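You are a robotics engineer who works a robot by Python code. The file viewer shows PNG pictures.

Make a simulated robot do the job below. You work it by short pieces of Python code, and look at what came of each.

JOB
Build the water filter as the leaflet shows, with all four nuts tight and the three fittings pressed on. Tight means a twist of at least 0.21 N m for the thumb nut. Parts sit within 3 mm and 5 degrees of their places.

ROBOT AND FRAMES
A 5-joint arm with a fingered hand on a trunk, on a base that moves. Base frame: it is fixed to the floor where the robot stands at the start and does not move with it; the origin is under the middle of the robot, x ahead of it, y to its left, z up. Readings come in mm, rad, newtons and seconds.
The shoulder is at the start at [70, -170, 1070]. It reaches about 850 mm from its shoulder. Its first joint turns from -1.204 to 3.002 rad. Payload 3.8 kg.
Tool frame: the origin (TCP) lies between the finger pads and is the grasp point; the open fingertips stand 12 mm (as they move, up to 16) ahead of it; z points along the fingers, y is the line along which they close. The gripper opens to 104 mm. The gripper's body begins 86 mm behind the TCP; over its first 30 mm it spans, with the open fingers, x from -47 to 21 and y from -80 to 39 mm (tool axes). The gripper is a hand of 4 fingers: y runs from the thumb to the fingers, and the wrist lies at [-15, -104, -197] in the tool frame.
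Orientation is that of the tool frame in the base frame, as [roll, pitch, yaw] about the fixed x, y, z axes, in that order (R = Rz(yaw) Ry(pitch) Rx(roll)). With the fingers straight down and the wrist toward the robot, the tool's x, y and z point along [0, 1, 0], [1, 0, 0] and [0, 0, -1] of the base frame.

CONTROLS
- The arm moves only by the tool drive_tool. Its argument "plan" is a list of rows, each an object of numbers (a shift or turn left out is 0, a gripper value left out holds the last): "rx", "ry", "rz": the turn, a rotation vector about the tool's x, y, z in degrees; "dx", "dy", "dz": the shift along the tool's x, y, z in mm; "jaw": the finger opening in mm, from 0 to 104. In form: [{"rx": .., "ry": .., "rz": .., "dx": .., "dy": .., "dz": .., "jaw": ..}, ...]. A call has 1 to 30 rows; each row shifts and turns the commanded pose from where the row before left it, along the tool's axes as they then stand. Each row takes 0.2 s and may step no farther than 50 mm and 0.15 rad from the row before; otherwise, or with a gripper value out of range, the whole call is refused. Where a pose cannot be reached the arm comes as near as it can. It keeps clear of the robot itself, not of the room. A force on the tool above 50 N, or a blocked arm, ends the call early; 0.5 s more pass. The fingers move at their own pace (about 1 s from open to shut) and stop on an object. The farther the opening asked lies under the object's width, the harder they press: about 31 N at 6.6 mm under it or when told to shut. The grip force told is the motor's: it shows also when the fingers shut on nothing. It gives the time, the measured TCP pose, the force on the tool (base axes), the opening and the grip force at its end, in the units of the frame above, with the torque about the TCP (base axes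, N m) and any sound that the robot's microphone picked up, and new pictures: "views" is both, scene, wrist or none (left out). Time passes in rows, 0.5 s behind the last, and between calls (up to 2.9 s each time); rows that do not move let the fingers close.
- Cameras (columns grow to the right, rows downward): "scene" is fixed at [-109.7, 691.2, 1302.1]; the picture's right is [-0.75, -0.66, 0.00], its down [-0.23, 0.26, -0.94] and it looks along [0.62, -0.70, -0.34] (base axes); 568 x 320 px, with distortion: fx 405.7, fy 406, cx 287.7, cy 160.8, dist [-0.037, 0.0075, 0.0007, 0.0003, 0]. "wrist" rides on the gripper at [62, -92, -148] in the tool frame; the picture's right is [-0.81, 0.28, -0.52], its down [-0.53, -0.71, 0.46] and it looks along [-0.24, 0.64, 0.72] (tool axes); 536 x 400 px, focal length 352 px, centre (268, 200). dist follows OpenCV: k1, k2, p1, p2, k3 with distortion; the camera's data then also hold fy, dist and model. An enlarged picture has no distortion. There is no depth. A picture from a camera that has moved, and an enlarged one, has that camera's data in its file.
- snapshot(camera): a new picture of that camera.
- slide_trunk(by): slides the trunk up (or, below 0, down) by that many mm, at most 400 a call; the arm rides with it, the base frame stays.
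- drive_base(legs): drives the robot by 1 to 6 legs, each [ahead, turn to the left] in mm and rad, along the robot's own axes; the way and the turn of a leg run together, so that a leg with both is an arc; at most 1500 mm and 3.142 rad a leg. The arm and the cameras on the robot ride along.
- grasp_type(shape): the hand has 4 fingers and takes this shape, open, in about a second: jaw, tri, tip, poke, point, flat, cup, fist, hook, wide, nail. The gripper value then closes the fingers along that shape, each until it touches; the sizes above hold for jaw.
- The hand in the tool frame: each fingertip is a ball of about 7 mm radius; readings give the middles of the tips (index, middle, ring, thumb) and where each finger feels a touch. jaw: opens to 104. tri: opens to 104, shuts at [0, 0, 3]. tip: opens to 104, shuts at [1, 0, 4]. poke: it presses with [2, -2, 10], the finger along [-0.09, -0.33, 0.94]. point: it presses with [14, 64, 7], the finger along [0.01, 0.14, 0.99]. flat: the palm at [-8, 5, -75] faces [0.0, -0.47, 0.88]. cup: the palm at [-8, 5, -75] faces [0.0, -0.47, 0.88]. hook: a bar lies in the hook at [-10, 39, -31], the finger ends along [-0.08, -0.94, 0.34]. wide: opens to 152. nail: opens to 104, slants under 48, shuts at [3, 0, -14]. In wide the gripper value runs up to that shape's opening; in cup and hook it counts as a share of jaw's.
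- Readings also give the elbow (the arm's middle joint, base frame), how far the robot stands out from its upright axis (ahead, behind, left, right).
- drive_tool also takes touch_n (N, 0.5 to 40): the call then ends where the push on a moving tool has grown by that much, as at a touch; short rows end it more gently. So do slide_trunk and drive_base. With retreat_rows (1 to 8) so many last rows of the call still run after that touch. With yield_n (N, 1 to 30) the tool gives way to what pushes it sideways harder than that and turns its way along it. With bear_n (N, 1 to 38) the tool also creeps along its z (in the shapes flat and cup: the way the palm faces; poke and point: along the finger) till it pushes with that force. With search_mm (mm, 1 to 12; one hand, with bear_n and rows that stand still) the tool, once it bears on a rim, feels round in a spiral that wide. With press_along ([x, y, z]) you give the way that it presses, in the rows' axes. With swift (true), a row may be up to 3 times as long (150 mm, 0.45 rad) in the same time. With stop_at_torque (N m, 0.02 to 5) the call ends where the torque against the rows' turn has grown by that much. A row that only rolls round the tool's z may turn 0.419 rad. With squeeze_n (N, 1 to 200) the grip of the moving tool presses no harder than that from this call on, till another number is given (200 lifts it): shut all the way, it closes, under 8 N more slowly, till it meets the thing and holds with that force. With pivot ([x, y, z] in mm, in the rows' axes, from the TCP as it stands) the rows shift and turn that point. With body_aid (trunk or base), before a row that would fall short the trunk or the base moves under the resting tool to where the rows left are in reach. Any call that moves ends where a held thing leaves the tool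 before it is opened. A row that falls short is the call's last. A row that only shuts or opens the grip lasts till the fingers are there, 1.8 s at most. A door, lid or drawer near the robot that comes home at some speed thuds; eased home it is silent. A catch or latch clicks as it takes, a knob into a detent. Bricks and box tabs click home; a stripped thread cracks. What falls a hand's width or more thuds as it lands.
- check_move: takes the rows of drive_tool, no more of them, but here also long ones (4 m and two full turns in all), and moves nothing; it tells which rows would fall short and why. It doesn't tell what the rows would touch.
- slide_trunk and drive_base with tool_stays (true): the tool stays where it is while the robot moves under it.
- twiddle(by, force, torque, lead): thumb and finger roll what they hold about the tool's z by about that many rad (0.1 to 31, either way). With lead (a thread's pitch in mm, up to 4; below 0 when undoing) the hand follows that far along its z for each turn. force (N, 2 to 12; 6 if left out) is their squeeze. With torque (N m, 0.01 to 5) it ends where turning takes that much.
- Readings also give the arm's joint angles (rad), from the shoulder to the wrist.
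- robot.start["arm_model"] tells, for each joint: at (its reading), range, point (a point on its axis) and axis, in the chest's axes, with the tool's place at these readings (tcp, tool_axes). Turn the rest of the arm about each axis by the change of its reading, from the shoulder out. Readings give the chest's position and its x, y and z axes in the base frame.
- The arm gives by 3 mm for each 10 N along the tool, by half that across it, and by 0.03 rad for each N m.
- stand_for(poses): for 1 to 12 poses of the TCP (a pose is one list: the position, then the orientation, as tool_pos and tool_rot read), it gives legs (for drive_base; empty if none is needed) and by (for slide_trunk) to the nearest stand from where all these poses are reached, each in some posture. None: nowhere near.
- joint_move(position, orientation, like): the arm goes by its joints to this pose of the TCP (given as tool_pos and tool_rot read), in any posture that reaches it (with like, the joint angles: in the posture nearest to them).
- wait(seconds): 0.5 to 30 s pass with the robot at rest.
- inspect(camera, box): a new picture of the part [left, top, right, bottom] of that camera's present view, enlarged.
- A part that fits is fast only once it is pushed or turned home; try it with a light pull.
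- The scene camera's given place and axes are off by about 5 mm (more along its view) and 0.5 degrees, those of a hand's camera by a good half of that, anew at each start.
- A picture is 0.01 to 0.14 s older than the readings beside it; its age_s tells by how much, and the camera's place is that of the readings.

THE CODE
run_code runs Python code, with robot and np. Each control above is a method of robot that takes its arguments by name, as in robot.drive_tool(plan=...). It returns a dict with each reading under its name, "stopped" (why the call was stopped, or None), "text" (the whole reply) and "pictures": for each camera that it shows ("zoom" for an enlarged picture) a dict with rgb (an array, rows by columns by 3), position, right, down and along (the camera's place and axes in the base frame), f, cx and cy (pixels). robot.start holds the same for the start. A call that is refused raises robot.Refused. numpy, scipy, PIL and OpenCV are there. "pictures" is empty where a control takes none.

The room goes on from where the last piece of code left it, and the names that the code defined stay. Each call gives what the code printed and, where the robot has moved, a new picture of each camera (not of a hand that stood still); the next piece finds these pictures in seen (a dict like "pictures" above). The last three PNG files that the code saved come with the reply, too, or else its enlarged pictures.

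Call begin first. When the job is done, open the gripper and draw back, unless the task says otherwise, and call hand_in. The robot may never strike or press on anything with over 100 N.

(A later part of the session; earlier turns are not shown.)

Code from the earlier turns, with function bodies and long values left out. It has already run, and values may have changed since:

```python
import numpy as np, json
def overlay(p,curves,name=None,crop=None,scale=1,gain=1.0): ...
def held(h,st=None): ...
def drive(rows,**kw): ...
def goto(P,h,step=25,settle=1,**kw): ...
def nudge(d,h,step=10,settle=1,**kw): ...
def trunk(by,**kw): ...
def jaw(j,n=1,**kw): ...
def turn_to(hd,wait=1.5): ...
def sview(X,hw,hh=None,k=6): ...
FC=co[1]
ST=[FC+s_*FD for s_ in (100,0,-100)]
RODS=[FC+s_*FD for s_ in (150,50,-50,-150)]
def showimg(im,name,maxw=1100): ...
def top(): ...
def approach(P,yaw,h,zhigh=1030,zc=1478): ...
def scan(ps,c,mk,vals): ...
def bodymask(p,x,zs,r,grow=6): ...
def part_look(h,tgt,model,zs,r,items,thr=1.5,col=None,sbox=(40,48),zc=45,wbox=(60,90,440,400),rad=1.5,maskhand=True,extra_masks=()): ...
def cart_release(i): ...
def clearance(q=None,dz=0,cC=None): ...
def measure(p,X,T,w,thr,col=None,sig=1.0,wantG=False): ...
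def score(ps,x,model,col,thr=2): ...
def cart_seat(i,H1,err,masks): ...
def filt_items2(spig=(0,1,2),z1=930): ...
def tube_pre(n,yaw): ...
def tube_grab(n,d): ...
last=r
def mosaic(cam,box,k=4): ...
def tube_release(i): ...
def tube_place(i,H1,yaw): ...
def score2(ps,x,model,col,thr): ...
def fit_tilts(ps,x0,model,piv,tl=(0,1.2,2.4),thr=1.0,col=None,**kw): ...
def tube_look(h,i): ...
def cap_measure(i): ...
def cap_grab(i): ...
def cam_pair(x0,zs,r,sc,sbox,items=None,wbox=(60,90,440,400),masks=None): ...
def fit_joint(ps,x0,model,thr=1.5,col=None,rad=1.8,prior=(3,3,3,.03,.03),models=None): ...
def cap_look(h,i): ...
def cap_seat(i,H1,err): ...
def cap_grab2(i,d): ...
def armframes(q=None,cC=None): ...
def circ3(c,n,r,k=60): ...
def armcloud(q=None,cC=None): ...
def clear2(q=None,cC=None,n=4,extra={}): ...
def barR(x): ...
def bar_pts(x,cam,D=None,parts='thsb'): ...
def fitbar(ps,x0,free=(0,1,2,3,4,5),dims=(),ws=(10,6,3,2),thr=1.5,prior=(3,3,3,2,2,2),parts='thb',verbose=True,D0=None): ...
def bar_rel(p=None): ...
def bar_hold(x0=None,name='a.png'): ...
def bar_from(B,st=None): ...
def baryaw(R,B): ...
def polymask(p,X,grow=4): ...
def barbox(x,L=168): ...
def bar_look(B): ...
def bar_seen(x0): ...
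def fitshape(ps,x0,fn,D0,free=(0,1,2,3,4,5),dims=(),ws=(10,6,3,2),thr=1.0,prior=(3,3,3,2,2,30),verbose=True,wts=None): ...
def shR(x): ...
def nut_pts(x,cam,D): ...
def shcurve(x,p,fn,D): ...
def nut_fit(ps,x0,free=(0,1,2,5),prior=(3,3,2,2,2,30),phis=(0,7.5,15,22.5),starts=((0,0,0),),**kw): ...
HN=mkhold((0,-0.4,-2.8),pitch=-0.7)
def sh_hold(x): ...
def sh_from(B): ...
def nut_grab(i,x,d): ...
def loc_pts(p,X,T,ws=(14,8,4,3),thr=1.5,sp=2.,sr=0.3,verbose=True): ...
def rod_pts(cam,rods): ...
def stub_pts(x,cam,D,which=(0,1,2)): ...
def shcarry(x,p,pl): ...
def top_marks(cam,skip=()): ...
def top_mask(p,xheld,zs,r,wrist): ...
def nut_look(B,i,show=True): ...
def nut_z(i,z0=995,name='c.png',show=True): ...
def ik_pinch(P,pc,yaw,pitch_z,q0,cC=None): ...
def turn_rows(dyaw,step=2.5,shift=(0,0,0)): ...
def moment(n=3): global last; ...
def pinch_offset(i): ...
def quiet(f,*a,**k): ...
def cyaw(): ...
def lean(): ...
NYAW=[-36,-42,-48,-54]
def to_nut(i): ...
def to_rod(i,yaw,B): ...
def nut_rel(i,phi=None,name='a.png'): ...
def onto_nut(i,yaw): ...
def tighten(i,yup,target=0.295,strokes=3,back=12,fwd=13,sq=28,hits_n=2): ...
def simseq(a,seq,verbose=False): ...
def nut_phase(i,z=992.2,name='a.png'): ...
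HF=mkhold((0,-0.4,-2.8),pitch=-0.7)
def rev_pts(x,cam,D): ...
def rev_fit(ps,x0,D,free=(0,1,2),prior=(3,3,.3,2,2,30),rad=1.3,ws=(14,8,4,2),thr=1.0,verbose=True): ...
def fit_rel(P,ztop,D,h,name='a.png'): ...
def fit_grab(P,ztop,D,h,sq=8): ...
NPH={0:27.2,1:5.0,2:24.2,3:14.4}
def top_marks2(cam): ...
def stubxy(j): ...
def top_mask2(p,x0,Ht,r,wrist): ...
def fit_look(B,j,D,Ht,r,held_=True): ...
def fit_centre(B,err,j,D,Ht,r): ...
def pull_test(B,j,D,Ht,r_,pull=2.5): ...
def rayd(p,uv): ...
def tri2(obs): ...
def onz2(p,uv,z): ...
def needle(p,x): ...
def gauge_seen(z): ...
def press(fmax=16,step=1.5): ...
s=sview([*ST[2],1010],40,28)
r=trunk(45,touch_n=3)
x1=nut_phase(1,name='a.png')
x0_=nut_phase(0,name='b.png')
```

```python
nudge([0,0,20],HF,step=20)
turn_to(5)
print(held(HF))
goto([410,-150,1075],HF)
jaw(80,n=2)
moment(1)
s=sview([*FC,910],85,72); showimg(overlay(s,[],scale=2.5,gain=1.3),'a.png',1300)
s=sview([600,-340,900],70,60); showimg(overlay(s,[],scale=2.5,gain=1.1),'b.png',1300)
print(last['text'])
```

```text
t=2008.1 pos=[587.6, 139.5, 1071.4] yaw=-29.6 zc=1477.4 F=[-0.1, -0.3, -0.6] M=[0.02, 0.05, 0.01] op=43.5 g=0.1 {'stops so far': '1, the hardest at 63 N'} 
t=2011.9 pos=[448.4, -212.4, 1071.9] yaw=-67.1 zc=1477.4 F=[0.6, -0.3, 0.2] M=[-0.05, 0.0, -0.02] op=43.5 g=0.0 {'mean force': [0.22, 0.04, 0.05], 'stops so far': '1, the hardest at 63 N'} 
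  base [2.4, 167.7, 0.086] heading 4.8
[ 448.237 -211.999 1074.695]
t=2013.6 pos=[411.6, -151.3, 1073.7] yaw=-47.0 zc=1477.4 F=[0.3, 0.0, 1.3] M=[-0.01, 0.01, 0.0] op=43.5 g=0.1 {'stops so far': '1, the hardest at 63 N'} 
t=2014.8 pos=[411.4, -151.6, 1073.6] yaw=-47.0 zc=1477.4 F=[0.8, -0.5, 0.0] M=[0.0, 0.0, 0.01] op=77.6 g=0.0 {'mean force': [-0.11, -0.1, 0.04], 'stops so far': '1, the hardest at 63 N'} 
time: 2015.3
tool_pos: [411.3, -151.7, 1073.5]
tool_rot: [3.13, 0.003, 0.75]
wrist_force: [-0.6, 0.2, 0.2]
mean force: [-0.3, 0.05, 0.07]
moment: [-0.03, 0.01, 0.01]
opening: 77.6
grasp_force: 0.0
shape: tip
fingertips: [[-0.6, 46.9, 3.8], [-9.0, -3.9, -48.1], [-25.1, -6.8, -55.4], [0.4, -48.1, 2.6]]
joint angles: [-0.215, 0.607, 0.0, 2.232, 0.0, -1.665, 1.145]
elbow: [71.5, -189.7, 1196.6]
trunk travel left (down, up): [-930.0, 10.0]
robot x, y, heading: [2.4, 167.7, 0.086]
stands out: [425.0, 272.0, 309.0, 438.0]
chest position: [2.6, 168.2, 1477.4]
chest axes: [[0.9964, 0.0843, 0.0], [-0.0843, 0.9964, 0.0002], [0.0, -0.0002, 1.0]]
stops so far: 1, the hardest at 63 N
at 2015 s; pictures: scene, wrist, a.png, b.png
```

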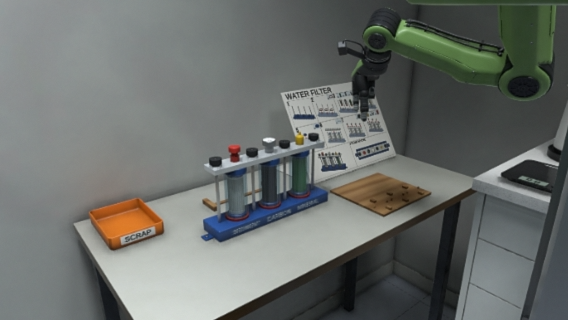

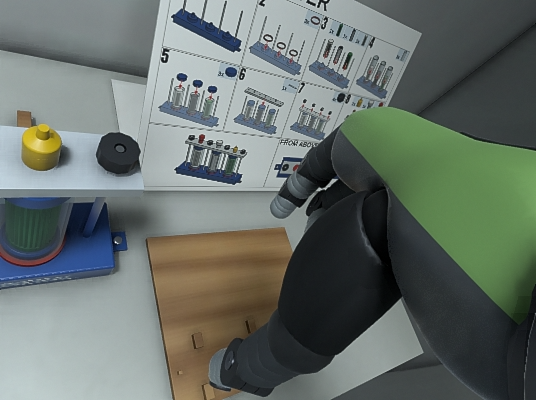

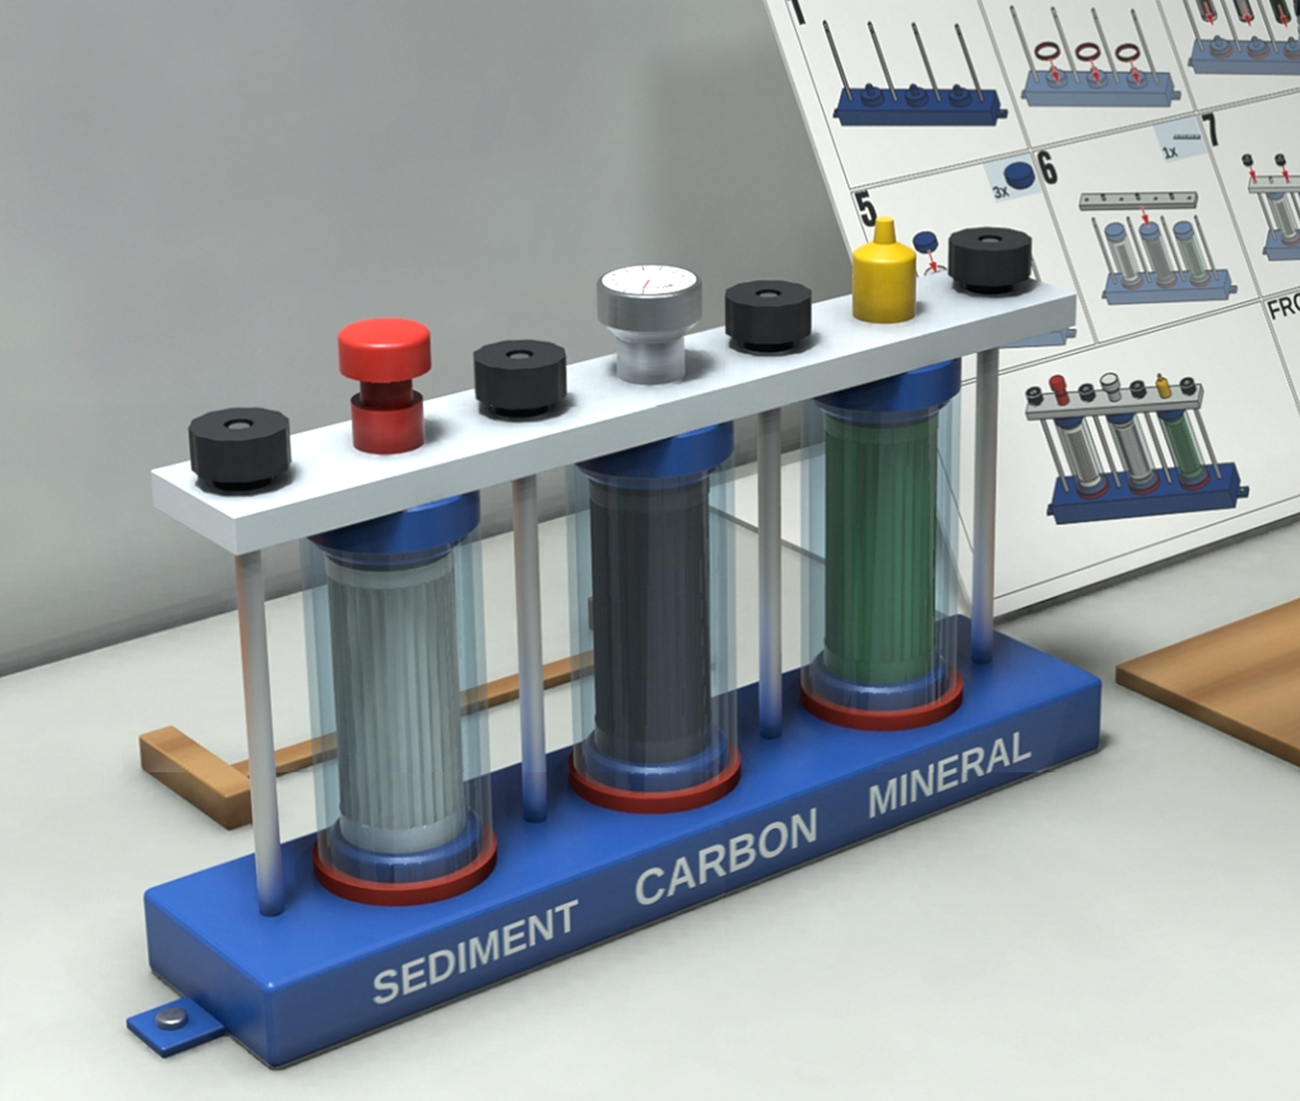

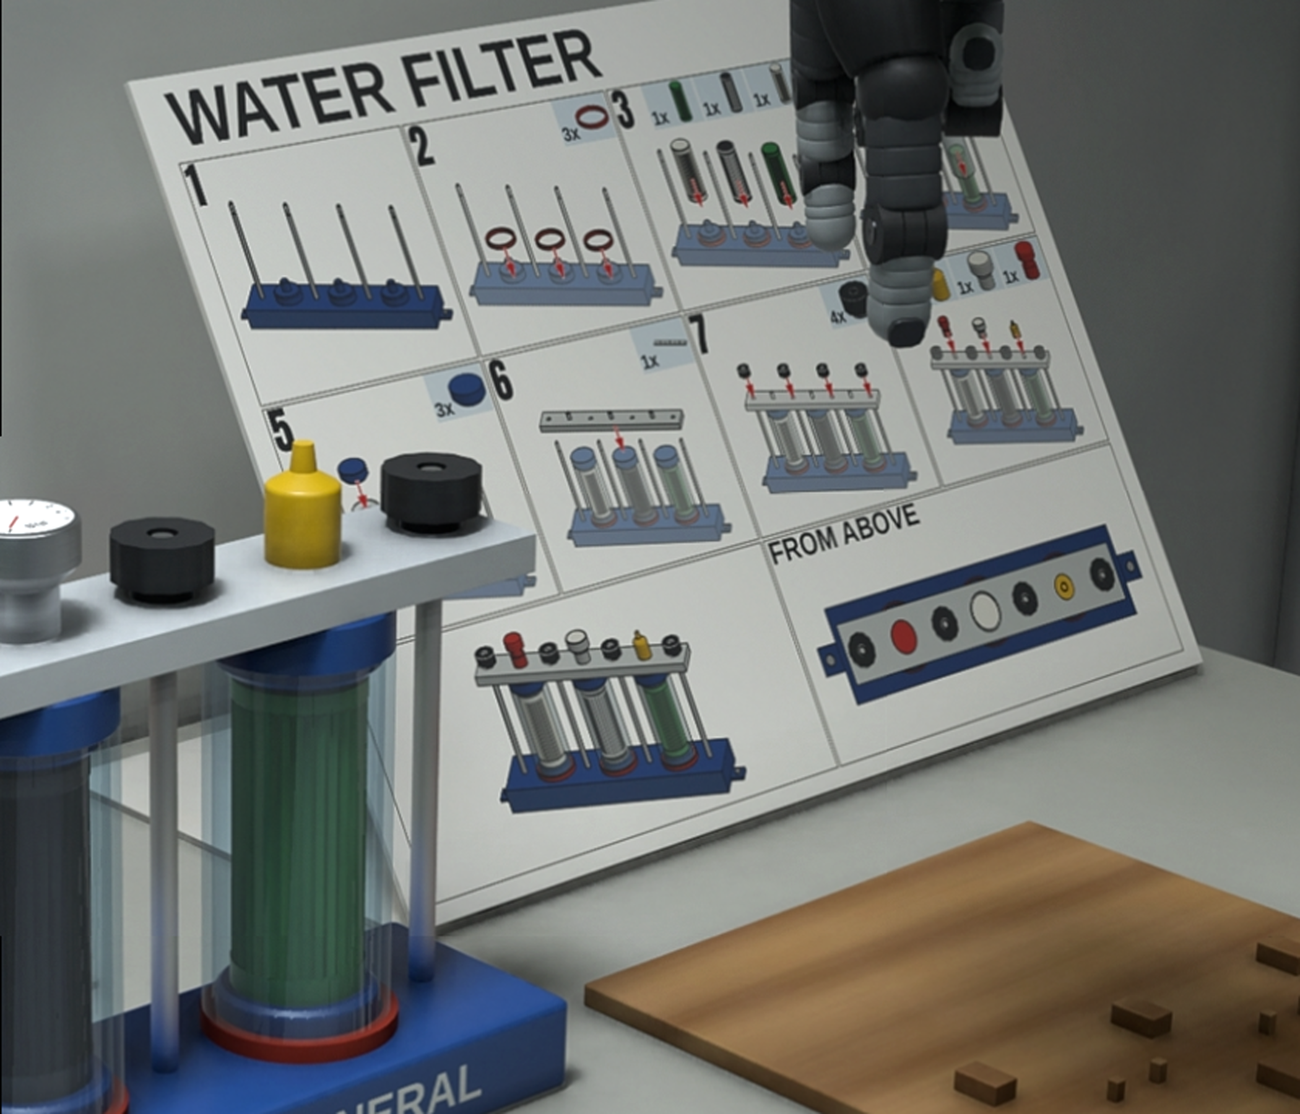

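Request:
hand_in()

```text
Handed in.
```

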